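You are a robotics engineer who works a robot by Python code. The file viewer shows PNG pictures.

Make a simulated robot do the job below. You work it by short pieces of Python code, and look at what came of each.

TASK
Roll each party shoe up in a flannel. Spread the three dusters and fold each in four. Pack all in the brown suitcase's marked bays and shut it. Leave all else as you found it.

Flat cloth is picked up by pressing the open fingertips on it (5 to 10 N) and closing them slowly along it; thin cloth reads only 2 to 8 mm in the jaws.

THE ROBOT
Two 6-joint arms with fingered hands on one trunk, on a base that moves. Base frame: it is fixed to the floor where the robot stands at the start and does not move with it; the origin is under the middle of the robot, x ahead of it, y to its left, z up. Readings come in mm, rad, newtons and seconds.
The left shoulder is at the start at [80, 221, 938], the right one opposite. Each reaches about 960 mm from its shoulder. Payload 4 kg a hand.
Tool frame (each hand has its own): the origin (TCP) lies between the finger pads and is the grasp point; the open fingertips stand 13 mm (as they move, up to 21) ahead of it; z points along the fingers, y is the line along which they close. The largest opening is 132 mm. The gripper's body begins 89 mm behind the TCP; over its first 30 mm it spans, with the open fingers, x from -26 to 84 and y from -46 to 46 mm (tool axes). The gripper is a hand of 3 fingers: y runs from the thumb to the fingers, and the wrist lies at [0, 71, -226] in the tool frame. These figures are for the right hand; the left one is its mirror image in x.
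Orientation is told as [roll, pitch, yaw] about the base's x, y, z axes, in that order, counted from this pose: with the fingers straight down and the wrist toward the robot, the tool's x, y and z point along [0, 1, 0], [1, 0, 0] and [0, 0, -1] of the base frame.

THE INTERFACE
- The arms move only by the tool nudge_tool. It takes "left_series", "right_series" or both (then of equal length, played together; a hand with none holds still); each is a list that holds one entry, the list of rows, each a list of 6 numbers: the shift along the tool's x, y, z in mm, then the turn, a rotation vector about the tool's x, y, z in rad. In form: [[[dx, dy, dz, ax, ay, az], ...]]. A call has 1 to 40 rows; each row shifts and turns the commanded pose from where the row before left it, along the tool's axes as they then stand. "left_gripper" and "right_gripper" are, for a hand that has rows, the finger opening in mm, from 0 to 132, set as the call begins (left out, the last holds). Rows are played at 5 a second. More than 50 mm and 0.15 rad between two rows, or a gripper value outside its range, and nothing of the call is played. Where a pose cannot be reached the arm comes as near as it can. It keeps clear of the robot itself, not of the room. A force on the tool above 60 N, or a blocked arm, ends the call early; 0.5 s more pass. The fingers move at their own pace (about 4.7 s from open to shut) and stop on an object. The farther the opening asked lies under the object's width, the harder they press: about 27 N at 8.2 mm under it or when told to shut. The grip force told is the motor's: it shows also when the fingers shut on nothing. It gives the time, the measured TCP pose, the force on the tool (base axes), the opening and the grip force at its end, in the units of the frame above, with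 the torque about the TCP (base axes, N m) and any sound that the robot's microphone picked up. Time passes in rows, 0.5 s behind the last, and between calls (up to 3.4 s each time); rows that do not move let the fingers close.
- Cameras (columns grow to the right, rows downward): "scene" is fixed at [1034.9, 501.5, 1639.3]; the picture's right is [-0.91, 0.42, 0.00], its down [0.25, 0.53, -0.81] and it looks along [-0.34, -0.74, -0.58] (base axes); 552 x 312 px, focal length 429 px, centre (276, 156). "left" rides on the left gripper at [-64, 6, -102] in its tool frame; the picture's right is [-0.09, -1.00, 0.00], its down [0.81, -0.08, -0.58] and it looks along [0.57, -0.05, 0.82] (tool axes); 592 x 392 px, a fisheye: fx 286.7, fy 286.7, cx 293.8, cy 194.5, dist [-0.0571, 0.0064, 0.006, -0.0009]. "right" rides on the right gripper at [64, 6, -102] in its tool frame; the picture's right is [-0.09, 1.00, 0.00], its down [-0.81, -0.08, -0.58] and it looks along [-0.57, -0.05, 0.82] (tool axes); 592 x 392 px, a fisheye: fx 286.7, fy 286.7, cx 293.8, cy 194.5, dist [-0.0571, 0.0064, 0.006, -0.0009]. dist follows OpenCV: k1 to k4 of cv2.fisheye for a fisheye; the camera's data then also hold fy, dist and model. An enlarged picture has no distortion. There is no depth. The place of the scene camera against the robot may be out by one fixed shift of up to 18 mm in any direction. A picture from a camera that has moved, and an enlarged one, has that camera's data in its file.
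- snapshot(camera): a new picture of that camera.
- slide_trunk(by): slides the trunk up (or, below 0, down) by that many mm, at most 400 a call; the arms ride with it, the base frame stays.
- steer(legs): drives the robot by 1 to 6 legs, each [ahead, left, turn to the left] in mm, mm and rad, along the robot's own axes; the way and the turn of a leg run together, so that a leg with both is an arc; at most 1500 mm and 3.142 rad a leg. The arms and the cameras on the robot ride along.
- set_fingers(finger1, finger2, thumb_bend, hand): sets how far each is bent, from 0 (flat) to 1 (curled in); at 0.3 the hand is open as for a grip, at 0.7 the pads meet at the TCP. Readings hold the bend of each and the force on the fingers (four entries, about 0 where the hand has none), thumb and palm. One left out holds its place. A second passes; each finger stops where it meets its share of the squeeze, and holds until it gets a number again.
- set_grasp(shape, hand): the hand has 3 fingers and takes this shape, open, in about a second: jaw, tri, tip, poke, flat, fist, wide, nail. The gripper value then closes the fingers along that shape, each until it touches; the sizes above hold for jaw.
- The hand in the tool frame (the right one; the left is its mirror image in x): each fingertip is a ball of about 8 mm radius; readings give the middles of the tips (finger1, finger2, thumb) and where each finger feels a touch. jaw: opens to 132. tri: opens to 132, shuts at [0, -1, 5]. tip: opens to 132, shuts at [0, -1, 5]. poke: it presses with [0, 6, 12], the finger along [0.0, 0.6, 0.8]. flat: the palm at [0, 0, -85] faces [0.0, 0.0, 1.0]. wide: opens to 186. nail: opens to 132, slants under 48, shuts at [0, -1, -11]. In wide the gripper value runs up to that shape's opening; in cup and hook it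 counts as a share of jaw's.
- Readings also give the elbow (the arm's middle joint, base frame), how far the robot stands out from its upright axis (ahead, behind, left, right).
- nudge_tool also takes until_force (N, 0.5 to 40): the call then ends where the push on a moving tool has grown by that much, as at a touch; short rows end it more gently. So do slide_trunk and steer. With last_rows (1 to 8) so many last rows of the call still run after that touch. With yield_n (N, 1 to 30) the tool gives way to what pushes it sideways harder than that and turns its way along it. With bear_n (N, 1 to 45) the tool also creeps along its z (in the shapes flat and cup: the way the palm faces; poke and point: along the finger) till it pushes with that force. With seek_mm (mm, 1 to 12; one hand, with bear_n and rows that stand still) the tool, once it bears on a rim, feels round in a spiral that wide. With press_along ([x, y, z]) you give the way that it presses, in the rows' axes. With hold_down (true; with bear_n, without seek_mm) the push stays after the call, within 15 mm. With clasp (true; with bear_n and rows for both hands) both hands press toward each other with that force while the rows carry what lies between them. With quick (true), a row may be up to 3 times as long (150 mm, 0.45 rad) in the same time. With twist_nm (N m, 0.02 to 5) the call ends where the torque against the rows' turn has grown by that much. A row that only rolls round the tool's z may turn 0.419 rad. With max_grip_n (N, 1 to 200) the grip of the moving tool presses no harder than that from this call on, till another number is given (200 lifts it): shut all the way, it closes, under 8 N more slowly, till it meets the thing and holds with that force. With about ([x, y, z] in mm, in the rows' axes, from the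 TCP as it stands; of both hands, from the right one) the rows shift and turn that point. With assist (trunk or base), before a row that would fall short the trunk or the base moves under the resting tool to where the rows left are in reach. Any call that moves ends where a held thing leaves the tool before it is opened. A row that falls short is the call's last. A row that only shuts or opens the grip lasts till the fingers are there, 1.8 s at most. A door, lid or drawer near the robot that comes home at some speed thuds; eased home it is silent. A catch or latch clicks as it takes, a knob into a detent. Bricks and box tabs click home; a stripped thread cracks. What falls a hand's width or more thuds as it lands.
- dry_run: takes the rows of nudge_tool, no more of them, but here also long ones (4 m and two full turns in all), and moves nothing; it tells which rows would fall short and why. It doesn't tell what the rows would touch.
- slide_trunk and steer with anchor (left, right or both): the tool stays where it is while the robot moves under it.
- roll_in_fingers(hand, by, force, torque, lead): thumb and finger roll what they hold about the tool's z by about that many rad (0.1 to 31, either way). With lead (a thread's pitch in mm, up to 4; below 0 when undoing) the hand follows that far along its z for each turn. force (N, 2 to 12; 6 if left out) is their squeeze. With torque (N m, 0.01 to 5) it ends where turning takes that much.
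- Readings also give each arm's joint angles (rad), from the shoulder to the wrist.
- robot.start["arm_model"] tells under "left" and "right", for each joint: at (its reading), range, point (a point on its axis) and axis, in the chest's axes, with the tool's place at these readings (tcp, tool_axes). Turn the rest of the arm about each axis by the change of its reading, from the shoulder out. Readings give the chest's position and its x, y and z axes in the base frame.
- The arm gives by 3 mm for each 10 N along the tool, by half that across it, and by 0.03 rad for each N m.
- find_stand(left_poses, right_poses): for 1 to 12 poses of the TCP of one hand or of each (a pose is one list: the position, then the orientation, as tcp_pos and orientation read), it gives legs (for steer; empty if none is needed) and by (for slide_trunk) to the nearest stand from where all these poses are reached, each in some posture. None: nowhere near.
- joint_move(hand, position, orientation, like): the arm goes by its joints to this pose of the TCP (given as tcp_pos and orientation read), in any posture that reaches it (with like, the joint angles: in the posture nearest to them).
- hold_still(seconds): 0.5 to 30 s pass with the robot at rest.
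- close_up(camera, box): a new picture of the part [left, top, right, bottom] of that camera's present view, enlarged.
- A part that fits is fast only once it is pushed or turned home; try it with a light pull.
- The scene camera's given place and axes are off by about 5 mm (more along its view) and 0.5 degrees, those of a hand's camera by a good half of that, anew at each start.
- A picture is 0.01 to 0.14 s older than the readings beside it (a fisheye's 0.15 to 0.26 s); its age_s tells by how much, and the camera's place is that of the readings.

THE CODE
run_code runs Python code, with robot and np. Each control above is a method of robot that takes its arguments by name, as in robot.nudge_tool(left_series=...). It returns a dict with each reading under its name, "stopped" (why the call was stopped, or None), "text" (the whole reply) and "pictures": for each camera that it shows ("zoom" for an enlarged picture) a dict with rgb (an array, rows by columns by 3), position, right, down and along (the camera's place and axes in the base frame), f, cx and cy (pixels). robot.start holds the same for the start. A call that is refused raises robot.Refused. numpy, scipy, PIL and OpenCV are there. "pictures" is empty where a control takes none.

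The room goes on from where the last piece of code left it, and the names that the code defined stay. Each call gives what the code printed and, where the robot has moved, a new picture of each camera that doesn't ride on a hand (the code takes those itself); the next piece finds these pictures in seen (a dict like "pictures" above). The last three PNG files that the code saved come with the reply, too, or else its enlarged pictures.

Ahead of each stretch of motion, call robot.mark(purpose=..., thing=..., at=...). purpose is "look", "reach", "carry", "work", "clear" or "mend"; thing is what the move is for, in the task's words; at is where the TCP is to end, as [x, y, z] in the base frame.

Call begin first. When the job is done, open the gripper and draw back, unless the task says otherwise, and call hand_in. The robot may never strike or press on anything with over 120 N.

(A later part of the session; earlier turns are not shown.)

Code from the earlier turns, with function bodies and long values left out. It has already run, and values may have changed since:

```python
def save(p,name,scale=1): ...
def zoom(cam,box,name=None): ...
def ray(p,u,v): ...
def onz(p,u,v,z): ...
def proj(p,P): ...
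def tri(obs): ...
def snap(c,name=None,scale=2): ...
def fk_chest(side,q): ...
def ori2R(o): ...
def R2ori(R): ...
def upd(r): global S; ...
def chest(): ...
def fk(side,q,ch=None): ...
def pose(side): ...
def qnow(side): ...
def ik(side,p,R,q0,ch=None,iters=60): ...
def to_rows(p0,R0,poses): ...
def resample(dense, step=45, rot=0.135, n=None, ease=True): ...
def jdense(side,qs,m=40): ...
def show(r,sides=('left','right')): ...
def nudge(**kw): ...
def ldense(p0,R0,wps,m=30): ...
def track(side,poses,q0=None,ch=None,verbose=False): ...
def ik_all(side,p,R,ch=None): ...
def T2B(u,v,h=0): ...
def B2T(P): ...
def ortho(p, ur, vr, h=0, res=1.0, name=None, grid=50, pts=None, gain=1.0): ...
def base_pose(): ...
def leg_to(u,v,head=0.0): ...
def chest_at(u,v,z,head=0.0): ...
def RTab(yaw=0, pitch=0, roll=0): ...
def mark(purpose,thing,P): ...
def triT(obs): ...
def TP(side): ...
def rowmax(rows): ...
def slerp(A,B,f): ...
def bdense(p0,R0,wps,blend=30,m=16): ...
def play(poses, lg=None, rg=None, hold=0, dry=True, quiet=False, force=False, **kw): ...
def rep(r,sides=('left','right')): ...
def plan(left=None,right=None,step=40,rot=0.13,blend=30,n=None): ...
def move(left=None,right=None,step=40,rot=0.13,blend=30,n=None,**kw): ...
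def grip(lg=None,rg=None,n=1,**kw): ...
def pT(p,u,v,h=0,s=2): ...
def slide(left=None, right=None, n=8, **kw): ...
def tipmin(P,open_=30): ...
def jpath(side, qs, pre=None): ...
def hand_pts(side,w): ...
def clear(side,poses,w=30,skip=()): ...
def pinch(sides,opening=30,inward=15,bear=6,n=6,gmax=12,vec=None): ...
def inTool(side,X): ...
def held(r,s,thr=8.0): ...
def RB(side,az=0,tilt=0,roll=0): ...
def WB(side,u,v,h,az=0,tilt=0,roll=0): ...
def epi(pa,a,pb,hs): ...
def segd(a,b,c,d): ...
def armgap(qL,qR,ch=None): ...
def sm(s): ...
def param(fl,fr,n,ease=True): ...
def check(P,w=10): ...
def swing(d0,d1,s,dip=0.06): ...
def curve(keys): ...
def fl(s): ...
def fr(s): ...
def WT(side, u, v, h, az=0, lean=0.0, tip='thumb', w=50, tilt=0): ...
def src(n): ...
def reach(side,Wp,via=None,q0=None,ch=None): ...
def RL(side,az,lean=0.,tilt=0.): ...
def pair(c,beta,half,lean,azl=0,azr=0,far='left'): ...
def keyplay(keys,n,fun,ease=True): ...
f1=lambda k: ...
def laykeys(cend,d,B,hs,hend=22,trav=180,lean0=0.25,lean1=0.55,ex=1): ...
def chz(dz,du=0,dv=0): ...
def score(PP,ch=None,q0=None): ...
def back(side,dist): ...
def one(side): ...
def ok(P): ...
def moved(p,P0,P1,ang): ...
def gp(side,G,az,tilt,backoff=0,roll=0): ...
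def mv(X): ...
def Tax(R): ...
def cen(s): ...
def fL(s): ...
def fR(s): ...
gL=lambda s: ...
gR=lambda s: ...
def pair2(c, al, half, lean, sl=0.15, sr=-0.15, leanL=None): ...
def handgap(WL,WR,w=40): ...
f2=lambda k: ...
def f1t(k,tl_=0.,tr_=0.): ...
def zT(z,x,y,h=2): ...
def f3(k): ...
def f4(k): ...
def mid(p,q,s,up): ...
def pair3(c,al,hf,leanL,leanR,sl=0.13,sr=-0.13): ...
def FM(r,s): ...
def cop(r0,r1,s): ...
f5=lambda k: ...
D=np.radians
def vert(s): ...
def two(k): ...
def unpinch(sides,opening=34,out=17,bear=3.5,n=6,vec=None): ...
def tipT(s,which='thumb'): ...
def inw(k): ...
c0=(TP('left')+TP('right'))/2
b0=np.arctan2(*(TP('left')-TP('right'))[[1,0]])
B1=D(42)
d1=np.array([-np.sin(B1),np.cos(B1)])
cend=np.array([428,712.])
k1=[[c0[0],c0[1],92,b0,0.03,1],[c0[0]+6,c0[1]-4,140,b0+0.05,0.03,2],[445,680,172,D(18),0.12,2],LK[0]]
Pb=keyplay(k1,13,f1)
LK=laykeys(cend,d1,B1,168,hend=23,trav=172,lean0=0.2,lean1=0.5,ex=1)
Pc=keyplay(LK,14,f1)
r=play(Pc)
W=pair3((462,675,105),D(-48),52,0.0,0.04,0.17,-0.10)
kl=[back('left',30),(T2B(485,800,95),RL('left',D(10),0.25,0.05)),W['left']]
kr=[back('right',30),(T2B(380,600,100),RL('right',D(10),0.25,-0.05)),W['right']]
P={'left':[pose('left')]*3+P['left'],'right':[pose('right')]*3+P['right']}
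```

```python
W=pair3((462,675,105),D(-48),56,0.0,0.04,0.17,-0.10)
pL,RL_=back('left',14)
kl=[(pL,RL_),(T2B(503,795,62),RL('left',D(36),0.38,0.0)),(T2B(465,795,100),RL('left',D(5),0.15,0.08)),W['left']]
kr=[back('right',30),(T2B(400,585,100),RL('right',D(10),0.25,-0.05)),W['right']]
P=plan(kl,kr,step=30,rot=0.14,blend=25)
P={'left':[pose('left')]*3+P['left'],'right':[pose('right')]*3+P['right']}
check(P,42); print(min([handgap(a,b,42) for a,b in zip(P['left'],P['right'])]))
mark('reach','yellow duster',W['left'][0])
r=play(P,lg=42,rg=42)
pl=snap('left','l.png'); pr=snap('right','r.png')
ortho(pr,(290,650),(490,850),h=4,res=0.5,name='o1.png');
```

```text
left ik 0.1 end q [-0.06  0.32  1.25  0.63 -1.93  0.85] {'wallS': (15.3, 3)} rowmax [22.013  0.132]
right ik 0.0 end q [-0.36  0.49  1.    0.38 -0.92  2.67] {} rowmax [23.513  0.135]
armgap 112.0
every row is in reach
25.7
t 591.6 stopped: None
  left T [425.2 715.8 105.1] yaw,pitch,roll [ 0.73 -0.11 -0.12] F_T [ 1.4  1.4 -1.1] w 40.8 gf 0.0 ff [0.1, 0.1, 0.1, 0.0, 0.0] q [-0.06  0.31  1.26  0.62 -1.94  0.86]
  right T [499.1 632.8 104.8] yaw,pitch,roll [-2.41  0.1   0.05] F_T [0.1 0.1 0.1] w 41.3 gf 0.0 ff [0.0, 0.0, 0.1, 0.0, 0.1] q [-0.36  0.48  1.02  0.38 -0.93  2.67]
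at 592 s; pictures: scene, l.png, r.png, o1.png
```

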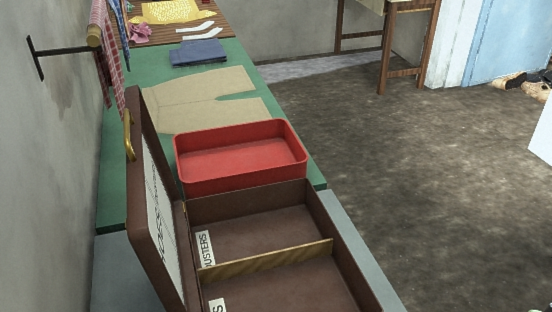

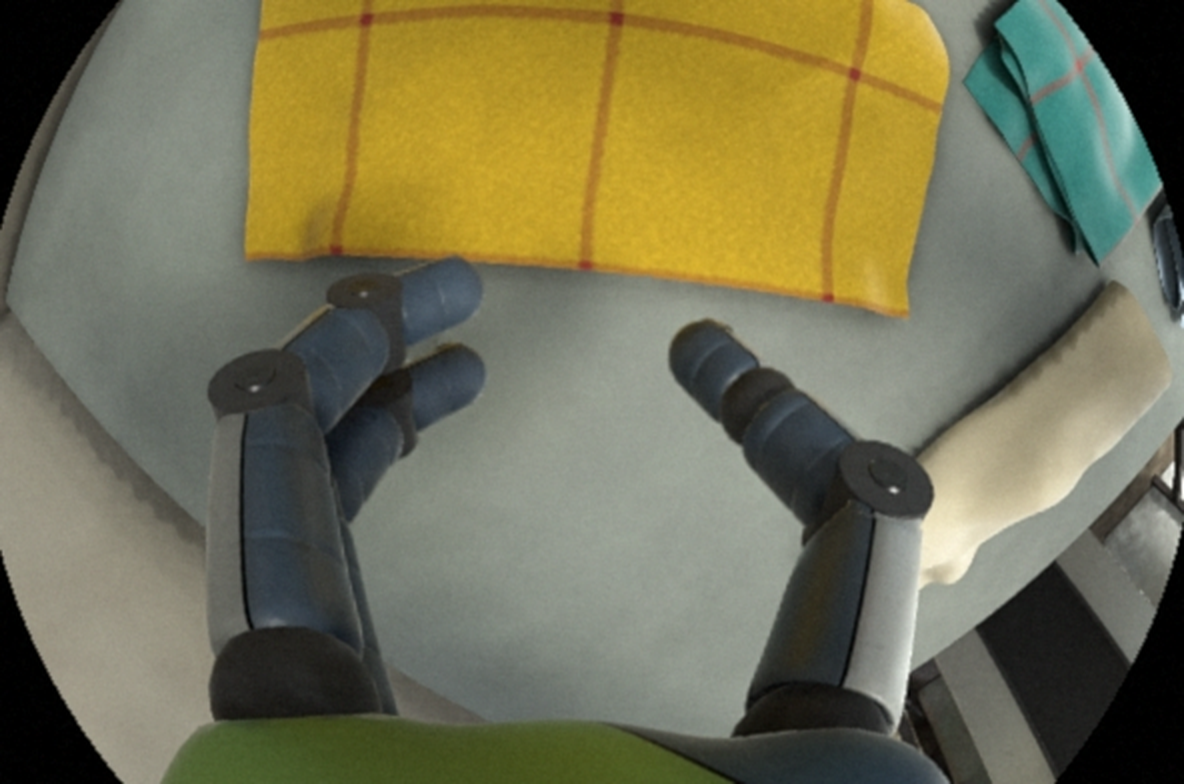

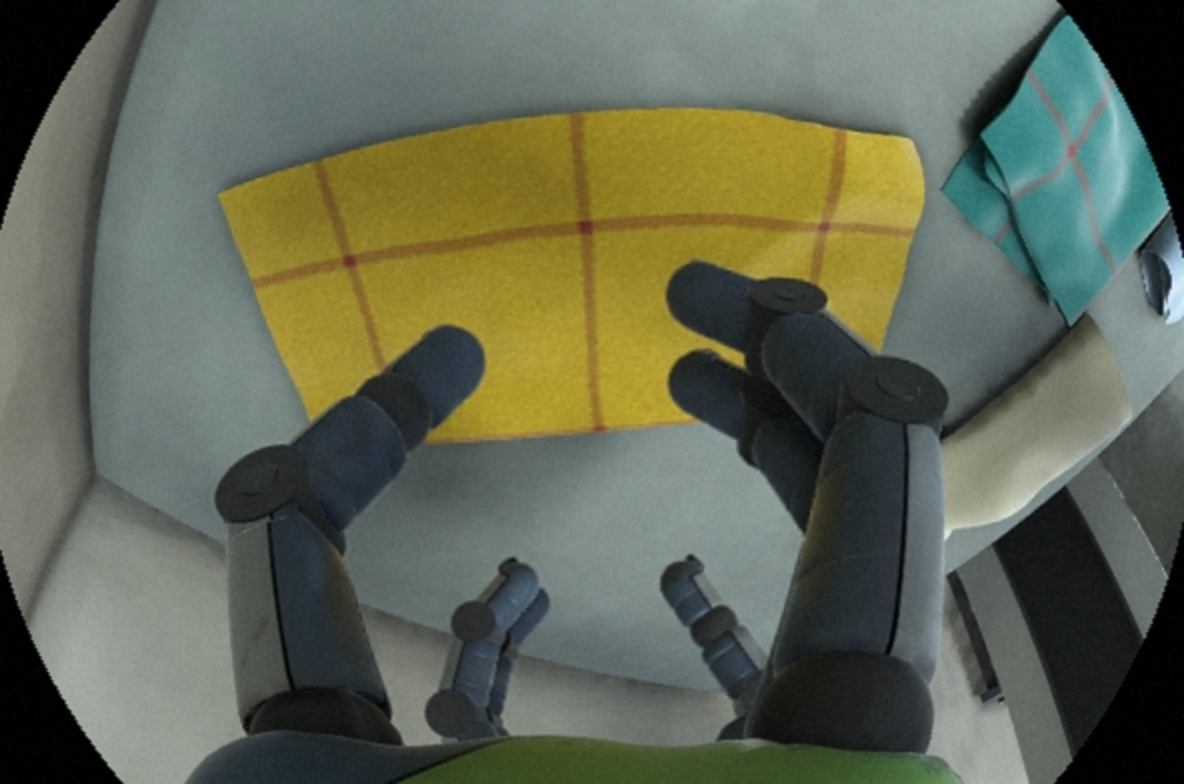

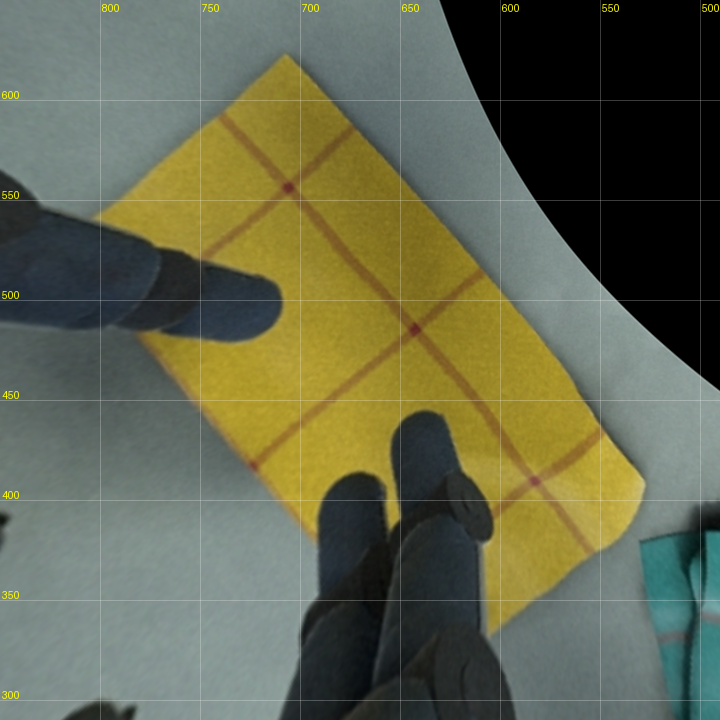

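```python
for nm,a,b in [('dot',(617,19),(586,227)),('spine',(585,265),(600,429))]:
    print(nm,triT([(pl,a[0]/2,a[1]/2),(pr,b[0]/2,b[1]/2)]),pT(pl,*a,6),pT(pr,*b,6))
E=pT(pr,576,114,5); Sp=(pT(pl,585,267,6)+pT(pr,600,430,6))/2; print(E,Sp,np.linalg.norm(E-Sp))
e=(E-Sp)[:2]; L_=np.linalg.norm(e); e/=L_; al=np.arctan2(e[1],e[0]); print(np.degrees(al))
cc=Sp[:2]+e*(L_/2-2); print(cc)
W=pair3((*cc,24),al,47,0.0,0.02,0.15,-0.13); print(handgap(W['left'],W['right'],42))
Wu=pair3((*cc,45),al,48,0.0,0.02,0.15,-0.13)
P=plan([Wu['left'],W['left']],[Wu['right'],W['right']],step=22,blend=12); check(P,42)
mark('reach','yellow duster',W['left'][0])
r0=play(P,hold=2)
pl=snap('left','l.png'); pr=snap('right','r.png')
```

```text
dot (array([485.1, 643.5,   2.2]), array([0.4, 0.4])) [485.  644.5   6. ] [485.9 641.9   6. ]
spine (array([424.1, 716. ,  14.2]), array([0.5, 0.5])) [423.  717.6   6. ] [418.2 721.9   6. ]
[514.8 608.8   5. ] [420.1  720.25   6.  ] 146.25386319684003
-49.645164710168096
[466.155 666.049]
12.5
left ik 0.0 end q [-0.1   0.46  0.79  0.57 -1.68  0.68] {} rowmax [20.812  0.01 ]
right ik 0.1 end q [-0.35  0.6   0.55  0.58 -0.61  2.45] {} rowmax [20.232  0.015]
armgap 94.0
every row is in reach
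t 594.0 stopped: None
  left T [436.1 702.4  24.5] yaw,pitch,roll [ 0.7  -0.1  -0.12] F_T [ 0.9  0.8 -0.9] w 40.8 gf 0.1 ff [0.0, 0.0, 0.0, 0.1, 0.0] q [-0.09  0.44  0.82  0.57 -1.69  0.68]
  right T [496.7 630.   24.2] yaw,pitch,roll [-2.44  0.09  0.08] F_T [ 0.3 -0.1  0.3] w 41.3 gf 0.0 ff [0.0, 0.1, 0.1, 0.0, 0.0] q [-0.35  0.57  0.6   0.55 -0.62  2.47]
  > left_mean force: [1.13, 0.76, -0.9]
  > right_mean force: [0.18, -0.16, 0.38]
at 594 s; pictures: scene, l.png, r.png
```

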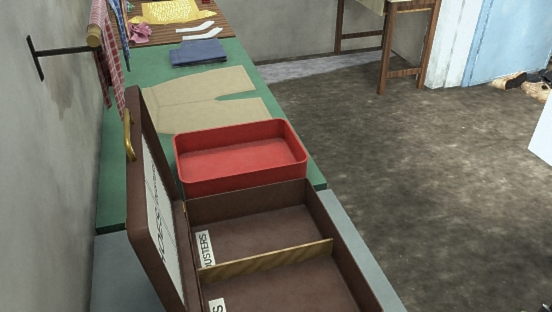

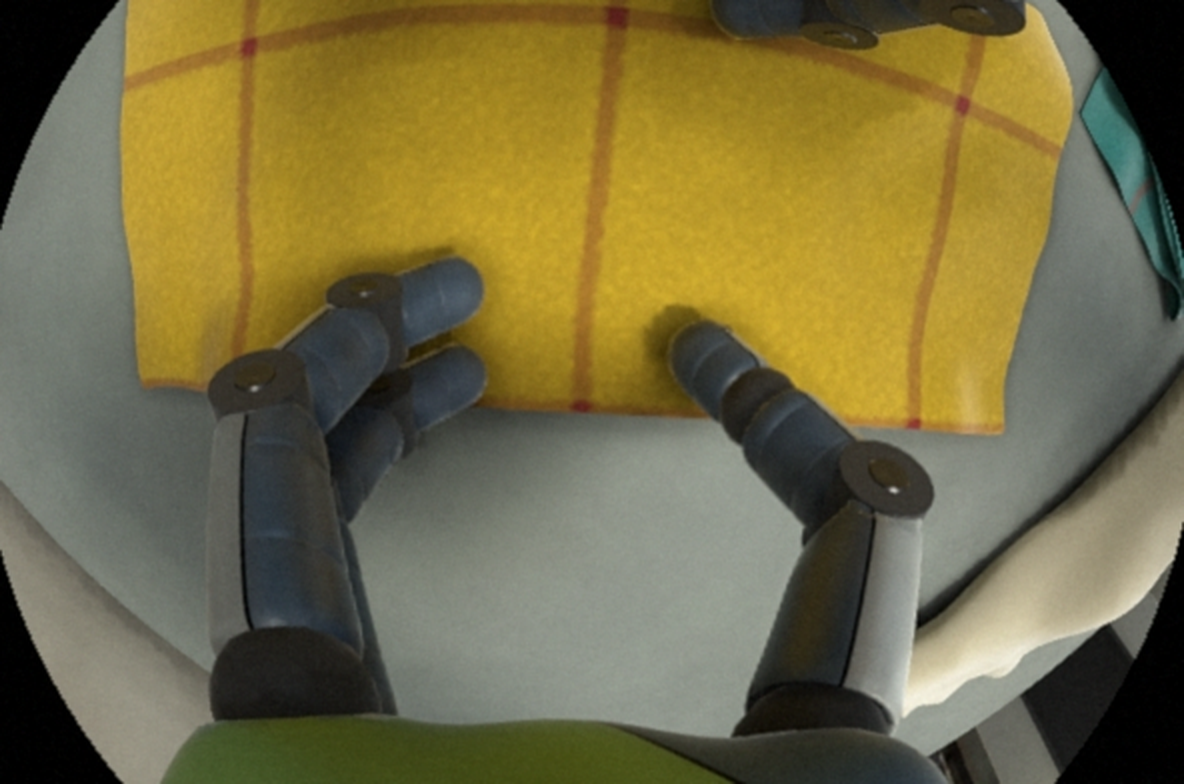

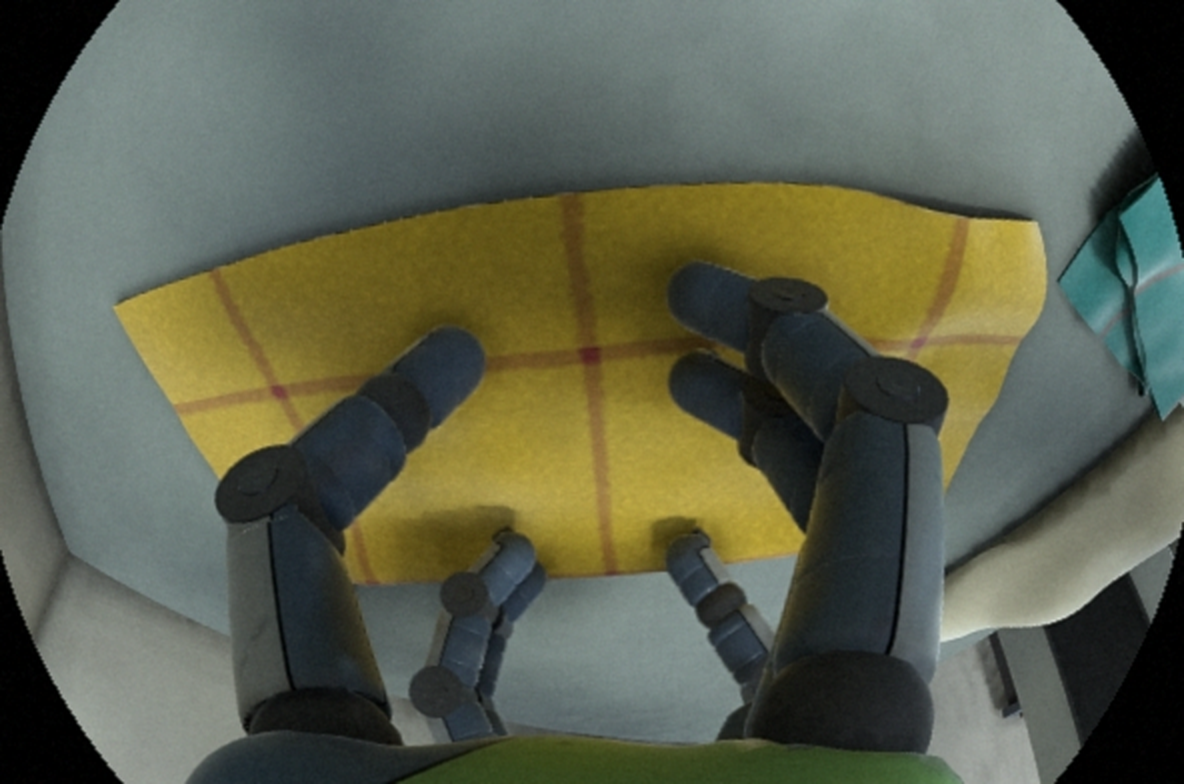

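```python
sh=np.array([np.sin(al),-np.cos(al)])*2.3
mark('work','yellow duster',pose('left')[0])
W=pair3((*(cc+sh),18.5),al,47,0.0,0.015,0.15,-0.13)
r=play({s:[W[s]] for s in W},quiet=True)
r1=grip(42,42,n=5,bear_n=7)
print(cop(r0,r1,'left'),cop(r0,r1,'right'))
r=grip(0,0,n=12,bear_n=7,max_grip_n=12); print(held(r,'left'),held(r,'right'),r['left_fingertips'],r['right_fingertips'])
pl=snap('left','l.png'); pr=snap('right','r.png')
```

```text
t 596.0 stopped: None
  left T [435.4 699.5  15.7] yaw,pitch,roll [ 0.7  -0.1  -0.11] F_T [0.3 2.8 6.8] w 41.8 gf 0.1 ff [0.0, 0.0, 0.1, 0.1, 0.0] q [-0.1   0.47  0.75  0.57 -1.65  0.67]
  right T [495.  629.2  15.9] yaw,pitch,roll [-2.45  0.1   0.09] F_T [-0.1 -1.2  6.8] w 41.3 gf 0.0 ff [0.1, 0.1, 0.0, 0.0, 0.0] q [-0.35  0.61  0.51  0.6  -0.58  2.42]
  > left_mean force: [1.22, 2.33, 4.05]
  > right_mean force: [-0.38, -0.64, 5.48]
Fz 7.9 x 5 y 10 Fz 6.5 x 6 y 3
t 601.2 stopped: None
  left T [435.9 699.   16.1] yaw,pitch,roll [ 0.7  -0.1  -0.11] F_T [1.6 1.3 6.2] w 0.2 gf 11.6 ff [0.0, 0.0, 0.0, 0.0, 0.0] q [-0.1   0.47  0.74  0.57 -1.65  0.66]
  right T [494.8 629.6  15.6] yaw,pitch,roll [-2.45  0.1   0.09] F_T [-1.2 -0.4  8.3] w 2.0 gf 12.4 ff [0.0, 0.1, 0.0, 0.1, 0.1] q [-0.35  0.61  0.5   0.61 -0.57  2.41]
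  > left_mean force: [1.33, 0.67, 6.74]
  > right_mean force: [-0.79, 0.57, 7.15]
True True [[-12.3, 6.7, 5.8], [12.0, 10.8, 3.3], [-0.7, -9.7, 4.3]] [[12.6, 11.0, 3.6], [-11.9, 7.1, 5.6], [-0.2, -9.0, 4.1]]
at 601 s; pictures: scene, l.png, r.png
```

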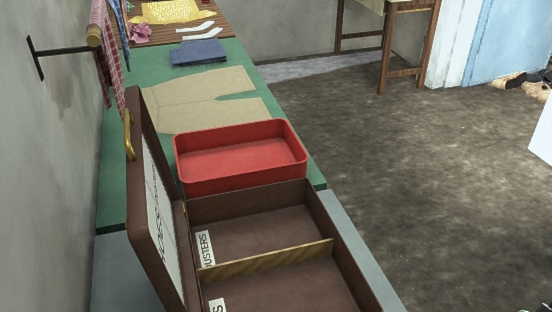

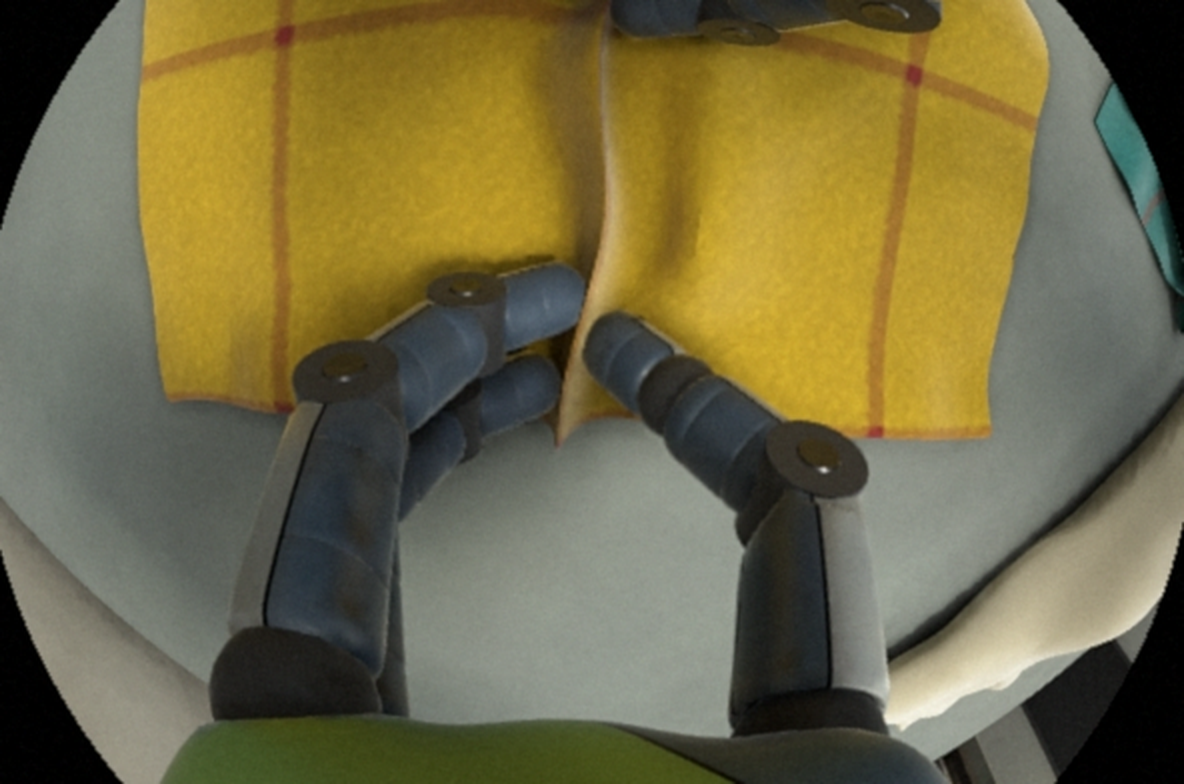

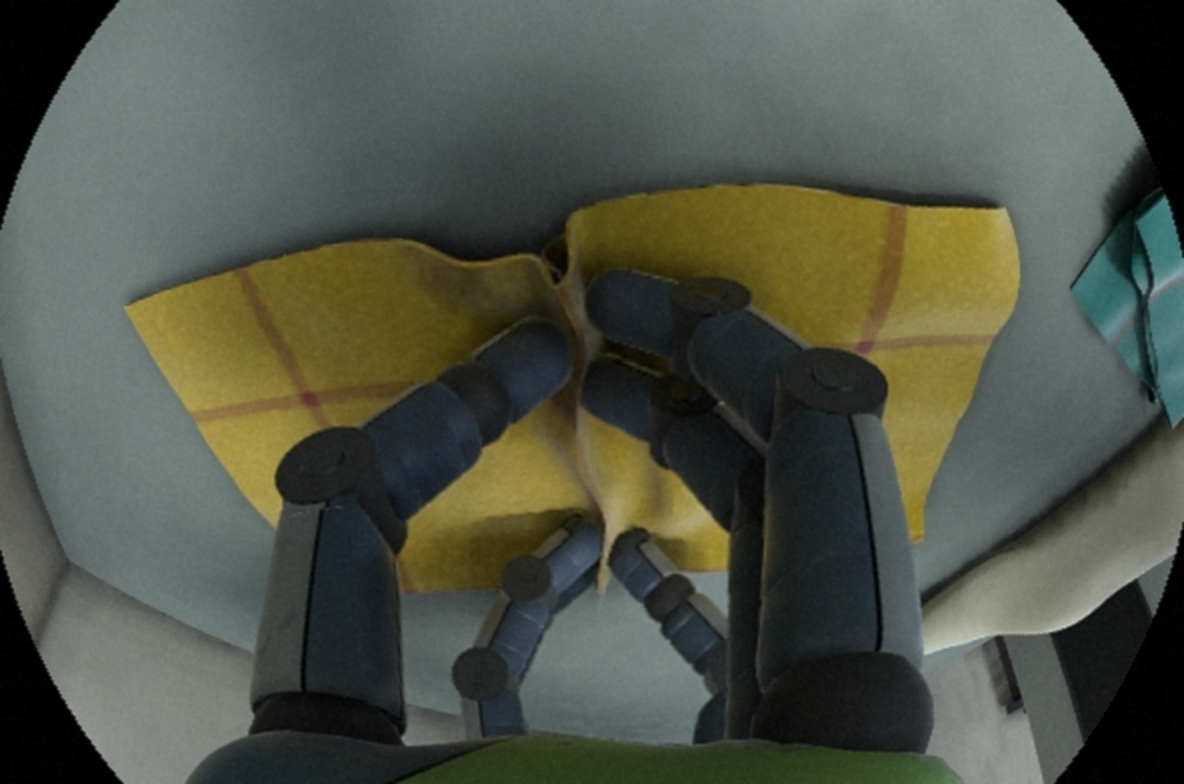

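```python
c0=(TP('left')+TP('right'))/2; hf2=np.linalg.norm(pose('left')[0]-pose('right')[0])/2; al0=np.arctan2(*(TP('right')-TP('left'))[[1,0]]); print(c0,hf2,np.degrees(al0))
f6=lambda k: pair3(k[:3],k[3],hf2+k[6],k[4],k[5],0.16,-0.14)
ue,ve=487,400
ka=[[*c0,al0,0,0.015,0],[c0[0],c0[1],70,al0,-0.03,0.0,1],[c0[0]+2,c0[1]-10,135,al0+0.2,-0.1,-0.05,1.5],[ue-5,ve+205,168,D(-10),-0.12,-0.1,1.5],[ue,ve+172,168,0,-0.15,-0.15,1.5]]
kb=[ka[-1],[ue,ve+128,136,0,-0.22,-0.25,1.5],[ue,ve+68,84,0,-0.3,-0.38,1.5],[ue,ve+20,37,0,-0.35,-0.45,1.5],[ue,ve,25,0,-0.35,-0.45,1.5]]
Pa=keyplay(ka,15,f6); Pb=keyplay(kb,14,f6); check(Pa,5)
q={s:track(s,Pa[s])[0][-1] for s in Pa}
for dz in (0,-100,-140,-170,-200): print(dz,score(Pb,chz(dz),q))
print(min(handgap(a,b,5) for a,b in zip(Pa['left']+Pb['left'],Pa['right']+Pb['right'])),clear('right',Pb['right'],28))
```

```text
[465.35 664.3   15.85] 45.51214123725669 -49.67862769409914
left ik 0.1 end q [-0.44  0.32  1.45  0.44 -1.41  1.96] {} rowmax [23.918  0.15 ]
right ik 0.0 end q [-0.14  0.74  0.69  0.86 -1.48  1.66] {} rowmax [18.65   0.151]
armgap 91.0
every row is in reach
0 {'left': (53.7, 'q5', 1.39, 'q6', 2.1, 'elb', 0.07), 'right': (87.7, 'q5', 1.52, 'q6', 1.62, 'elb', 0.03)}
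-100 {'left': (0.1, 'q5', 1.64, 'q6', 2.18, 'elb', 0.46), 'right': (32.3, 'q5', 1.69, 'q6', 1.88, 'elb', 0.03)}
-140 {'left': (0.0, 'q5', 1.73, 'q6', 2.21, 'elb', 0.74), 'right': (8.9, 'q5', 1.76, 'q6', 1.96, 'elb', 0.22)}
-170 {'left': (0.0, 'q5', 1.8, 'q6', 2.23, 'elb', 0.86), 'right': (0.1, 'q5', 1.8, 'q6', 2.02, 'elb', 0.48)}
-200 {'left': (0.0, 'q5', 1.87, 'q6', 2.25, 'elb', 0.96), 'right': (0.0, 'q5', 1.84, 'q6', 2.07, 'elb', 0.69)}
12.3 {}
at 601 s; pictures: scene
```

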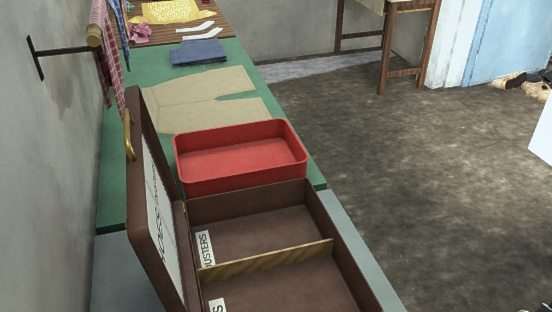

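```python
Pa=keyplay(ka,18,f6)
mark('work','yellow duster',Pa['left'][-1][0])
r=play(Pa); print(held(r,'left'),held(r,'right'))
pl=snap('left','l.png'); pr=snap('right','r.png')
```

```text
t 605.3 stopped: None
  left T [439.4 572.  164.2] yaw,pitch,roll [ 1.58 -0.16  0.15] F_T [ 2.7  0.6 -1.1] w 0.0 gf 12.0 ff [0.0, 0.0, 0.0, 0.0, 0.1] q [-0.45  0.3   1.47  0.44 -1.41  1.96]
  right T [532.9 570.6 164.8] yaw,pitch,roll [-1.57  0.14  0.15] F_T [-2.   0.2 -0.2] w 1.5 gf 12.0 ff [0.1, 0.0, 0.0, 0.1, 0.0] q [-0.14  0.71  0.74  0.86 -1.5   1.66]
True True
at 606 s; pictures: scene, l.png, r.png
```

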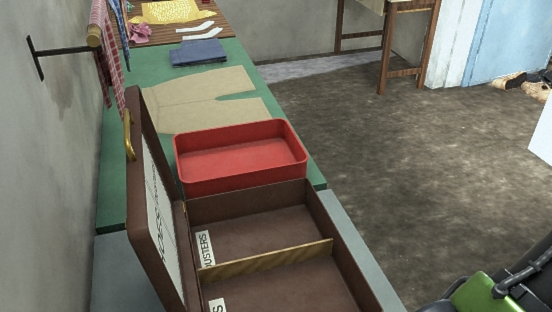

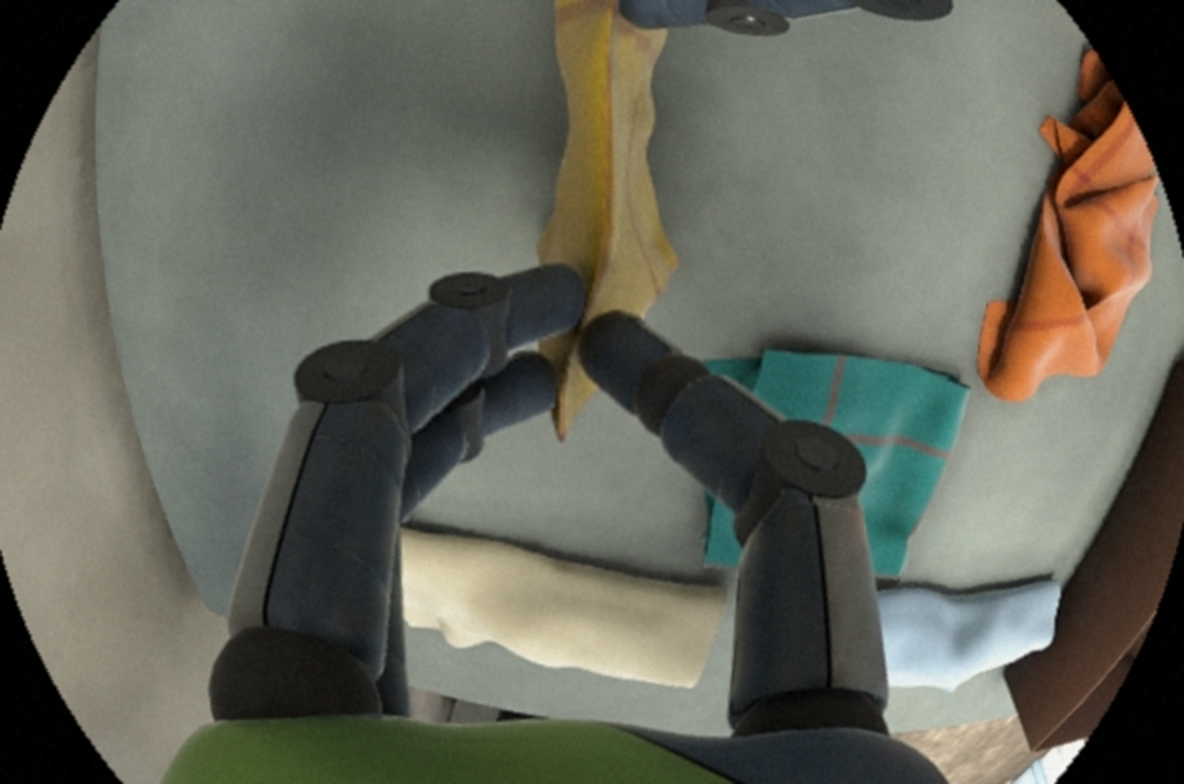

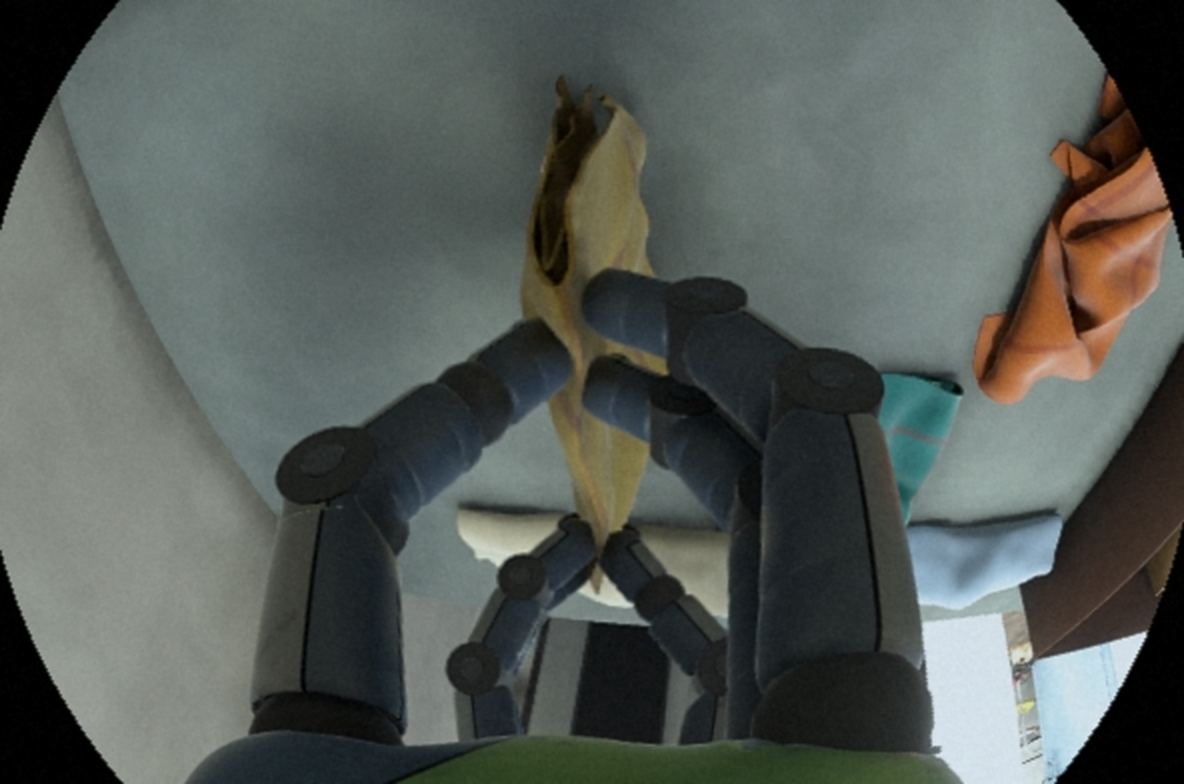

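```python
r=upd(robot.slide_trunk(by=-190,anchor='both')); rep(r); print(chest()[0])
kb=[[ue,ve+172,165,0,-0.15,-0.15,1.5],[ue,ve+128,139,0,-0.22,-0.25,1.5],[ue,ve+68,88,0,-0.3,-0.38,1.5],[ue,ve+20,39,0,-0.35,-0.45,1.5],[ue,ve,26,0,-0.35,-0.45,1.5]]
Pb=keyplay(kb,14,f6); check(Pb,5)
mark('work','yellow duster',Pb['left'][-1][0])
r=play(Pb)
pl=snap('left','l.png'); pr=snap('right','r.png')
```

```text
t 609.2 stopped: None
  left T [439.9 571.8 164.9] yaw,pitch,roll [ 1.58 -0.16  0.15] F_T [ 2.6  0.7 -1. ] w 0.0 gf 12.3 ff [0.1, 0.0, 0.0, 0.0, 0.0] q [-0.45  0.47  1.8   0.45 -1.85  2.17]
  right T [532.9 570.5 166. ] yaw,pitch,roll [-1.57  0.14  0.15] F_T [-0.8 -0.2  0.1] w 1.5 gf 11.7 ff [0.0, 0.0, 0.0, 0.0, 0.0] q [-0.14  0.74  1.25  0.9  -1.84  2.08]
[ 480.8  610.9 1303.6]
left ik 0.0 end q [-0.77  0.72  0.94  0.17 -1.32  2.24] {} rowmax [19.874  0.021]
right ik 0.0 end q [ 0.23  0.78  0.65  1.1  -1.82  1.43] {} rowmax [19.874  0.034]
armgap 94.0
every row is in reach
t 612.8 stopped: None
  left T [439.7 400.4  24.3] yaw,pitch,roll [ 1.57 -0.16  0.35] F_T [ 4.4  1.2 -1.1] w 0.0 gf 12.0 ff [0.0, 0.1, 0.0, 0.0, 0.0] q [-0.77  0.71  0.96  0.17 -1.33  2.24]
  right T [533.7 398.6  24.7] yaw,pitch,roll [-1.57  0.14  0.45] F_T [-2.3  0.7  0. ] w 1.4 gf 11.9 ff [0.1, 0.0, 0.0, 0.1, 0.0] q [ 0.23  0.76  0.68  1.1  -1.83  1.44]
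at 613 s; pictures: scene, l.png, r.png
```

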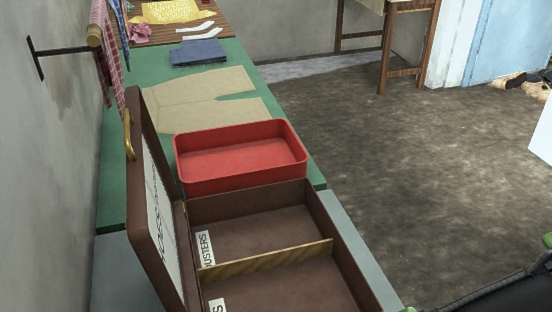

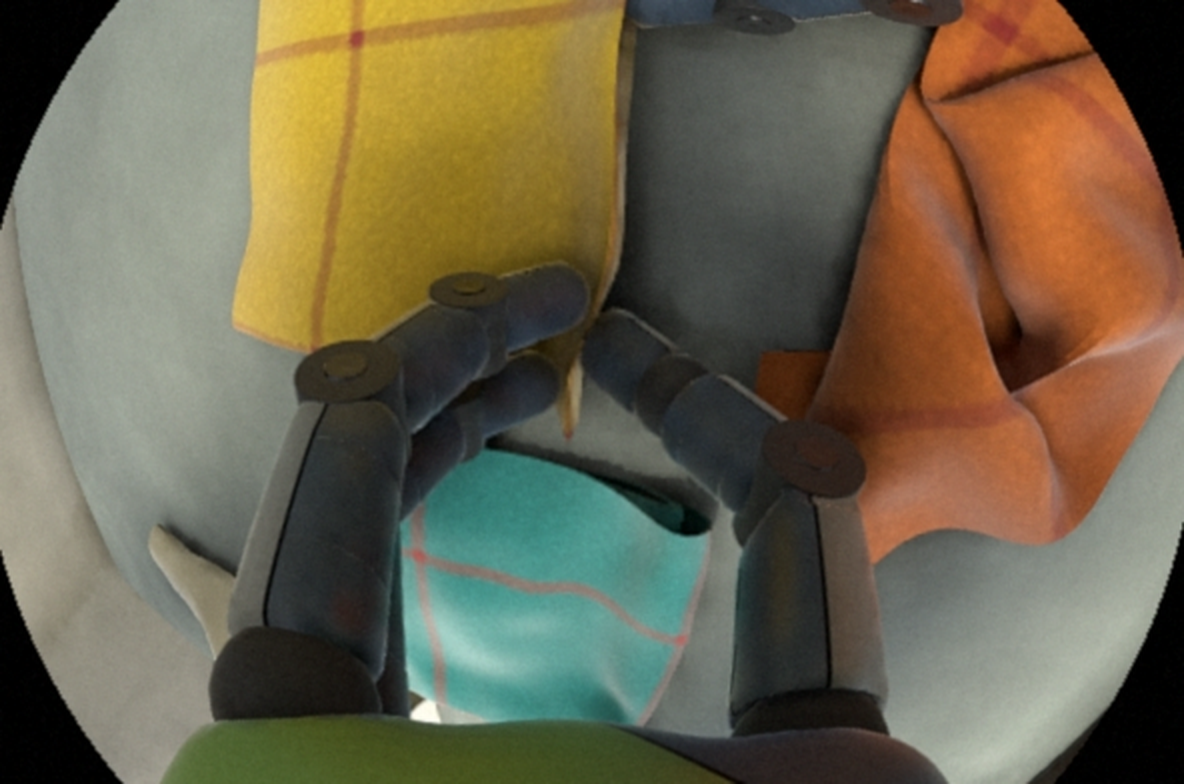

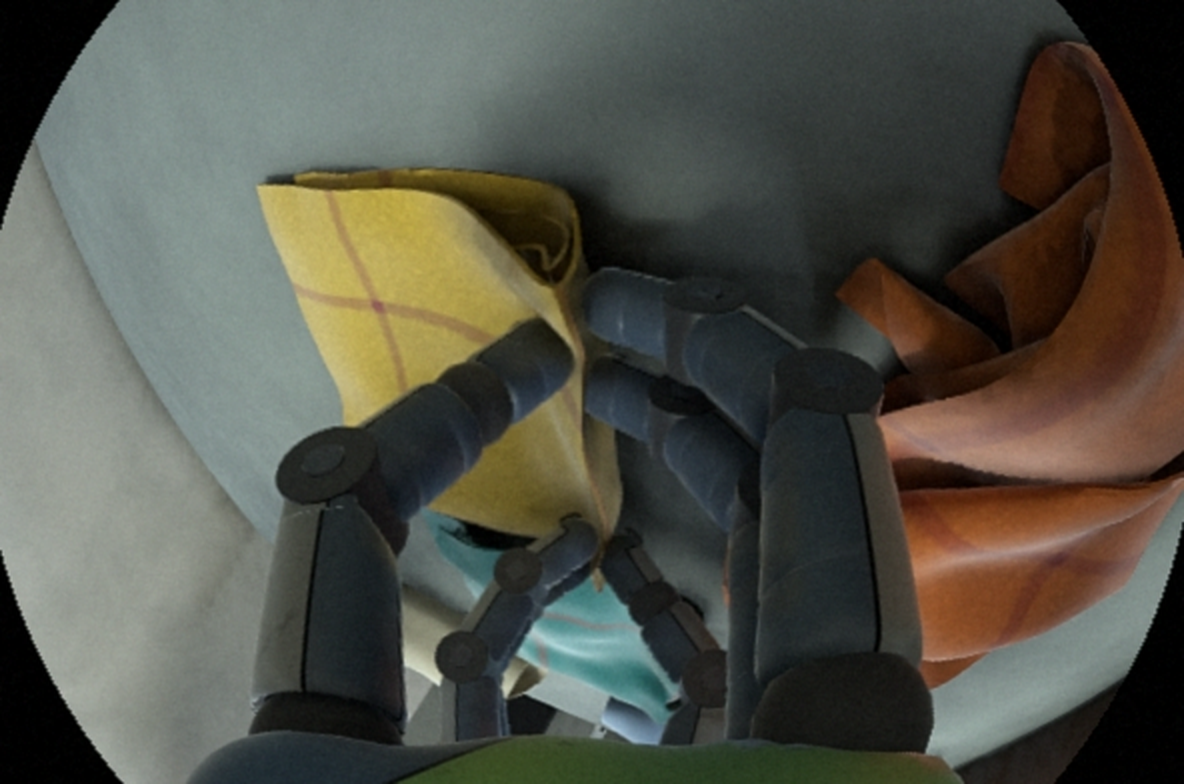

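```python
plo,pro=pl,pr
kl=[back('left',18),(T2B(436,405,85),RL('left',0,-0.15,0.22)),(T2B(440,425,140),RL('left',D(-5),-0.05,0.4))]
kr=[back('right',20),(T2B(537,378,90),RL('right',0,-0.28,-0.03)),(T2B(525,300,150),RL('right',0,0.0,0.3))]
P=plan(kl,kr,step=25,blend=20)
P={'left':[pose('left')]*3+P['left'],'right':[pose('right')]*3+P['right']}
check(P,30); print([handgap(a,b,30) for a,b in zip(P['left'],P['right'])])
mark('clear','yellow duster',P['right'][-1][0])
r=play(P,lg=30,rg=30)
pl=snap('left','l.png'); pr=snap('right','r.png')
```

```text
left ik 0.1 end q [-0.69  0.47  1.64  0.34 -1.45  2.09] {} rowmax [17.304  0.078]
right ik 0.1 end q [ 0.29  0.5   1.64  0.82 -1.95  1.57] {} rowmax [23.777  0.105]
armgap 94.0
every row is in reach
[np.float64(18.7), np.float64(18.7), np.float64(18.7), np.float64(21.4), np.float64(21.9), np.float64(20.4), np.float64(19.4), np.float64(24.4), np.float64(35.1), np.float64(50.1), np.float64(58.7)]
t 616.9 stopped: None
  left T [438.9 425.  139.9] yaw,pitch,roll [ 1.48 -0.4   0.02] F_T [ 1.5  0.6 -1.6] w 29.8 gf 0.0 ff [0.0, 0.1, 0.0, 0.0, 0.1] q [-0.69  0.47  1.65  0.34 -1.45  2.1 ]
  right T [525.8 302.5 150.5] yaw,pitch,roll [-1.57 -0.3  -0.01] F_T [-0.4 -0.1  0.1] w 29.8 gf 0.0 ff [0.0, 0.0, 0.1, 0.0, 0.1] q [ 0.28  0.5   1.65  0.82 -1.95  1.57]
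at 617 s; pictures: scene, l.png, r.png
```

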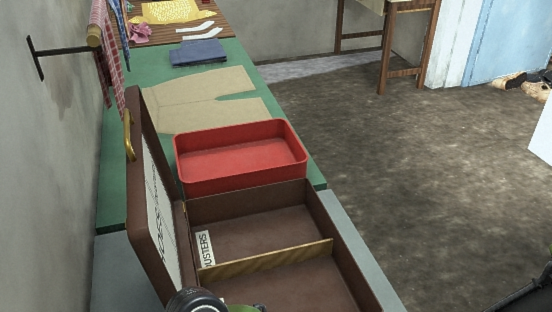

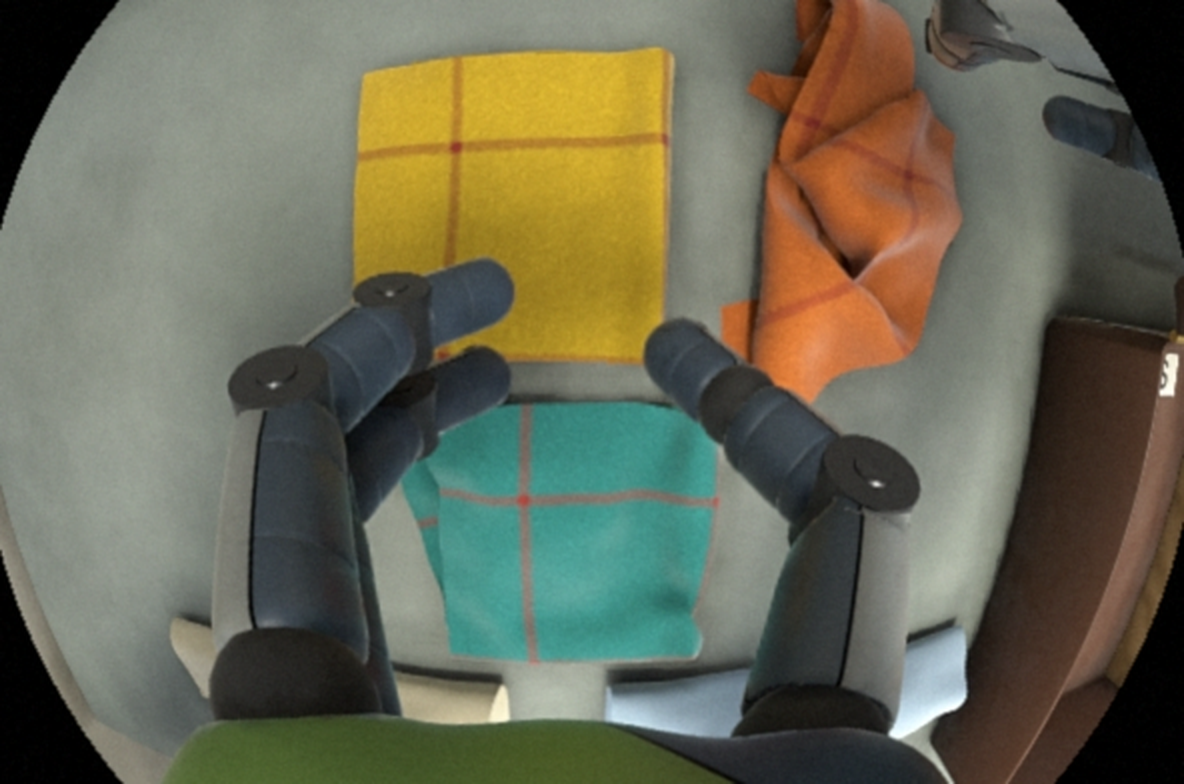

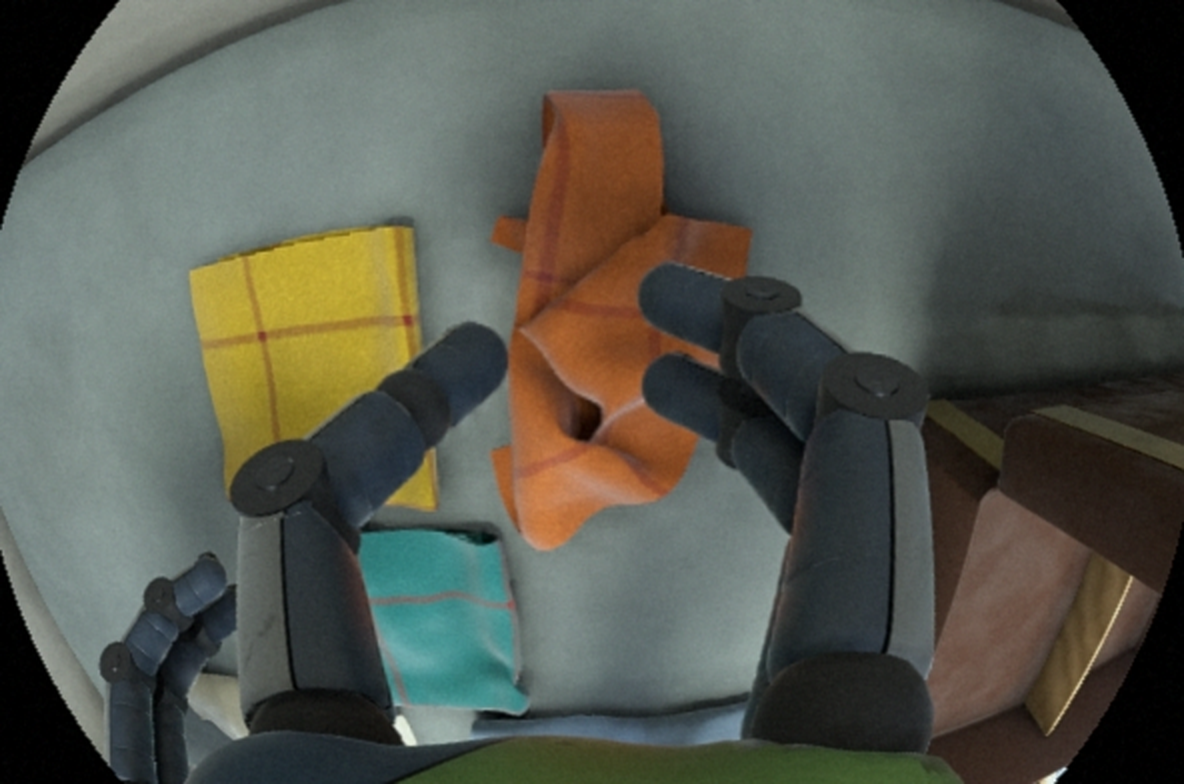

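```python
zl=zoom('left',[340,0,500,210],'zl.png'); zr=zoom('right',[225,35,395,285],'zr.png'); z3=zoom('right',[235,40,385,170],'z3.png')
```

```text
at 617 s; pictures: zl.png, zr.png, z3.png
```

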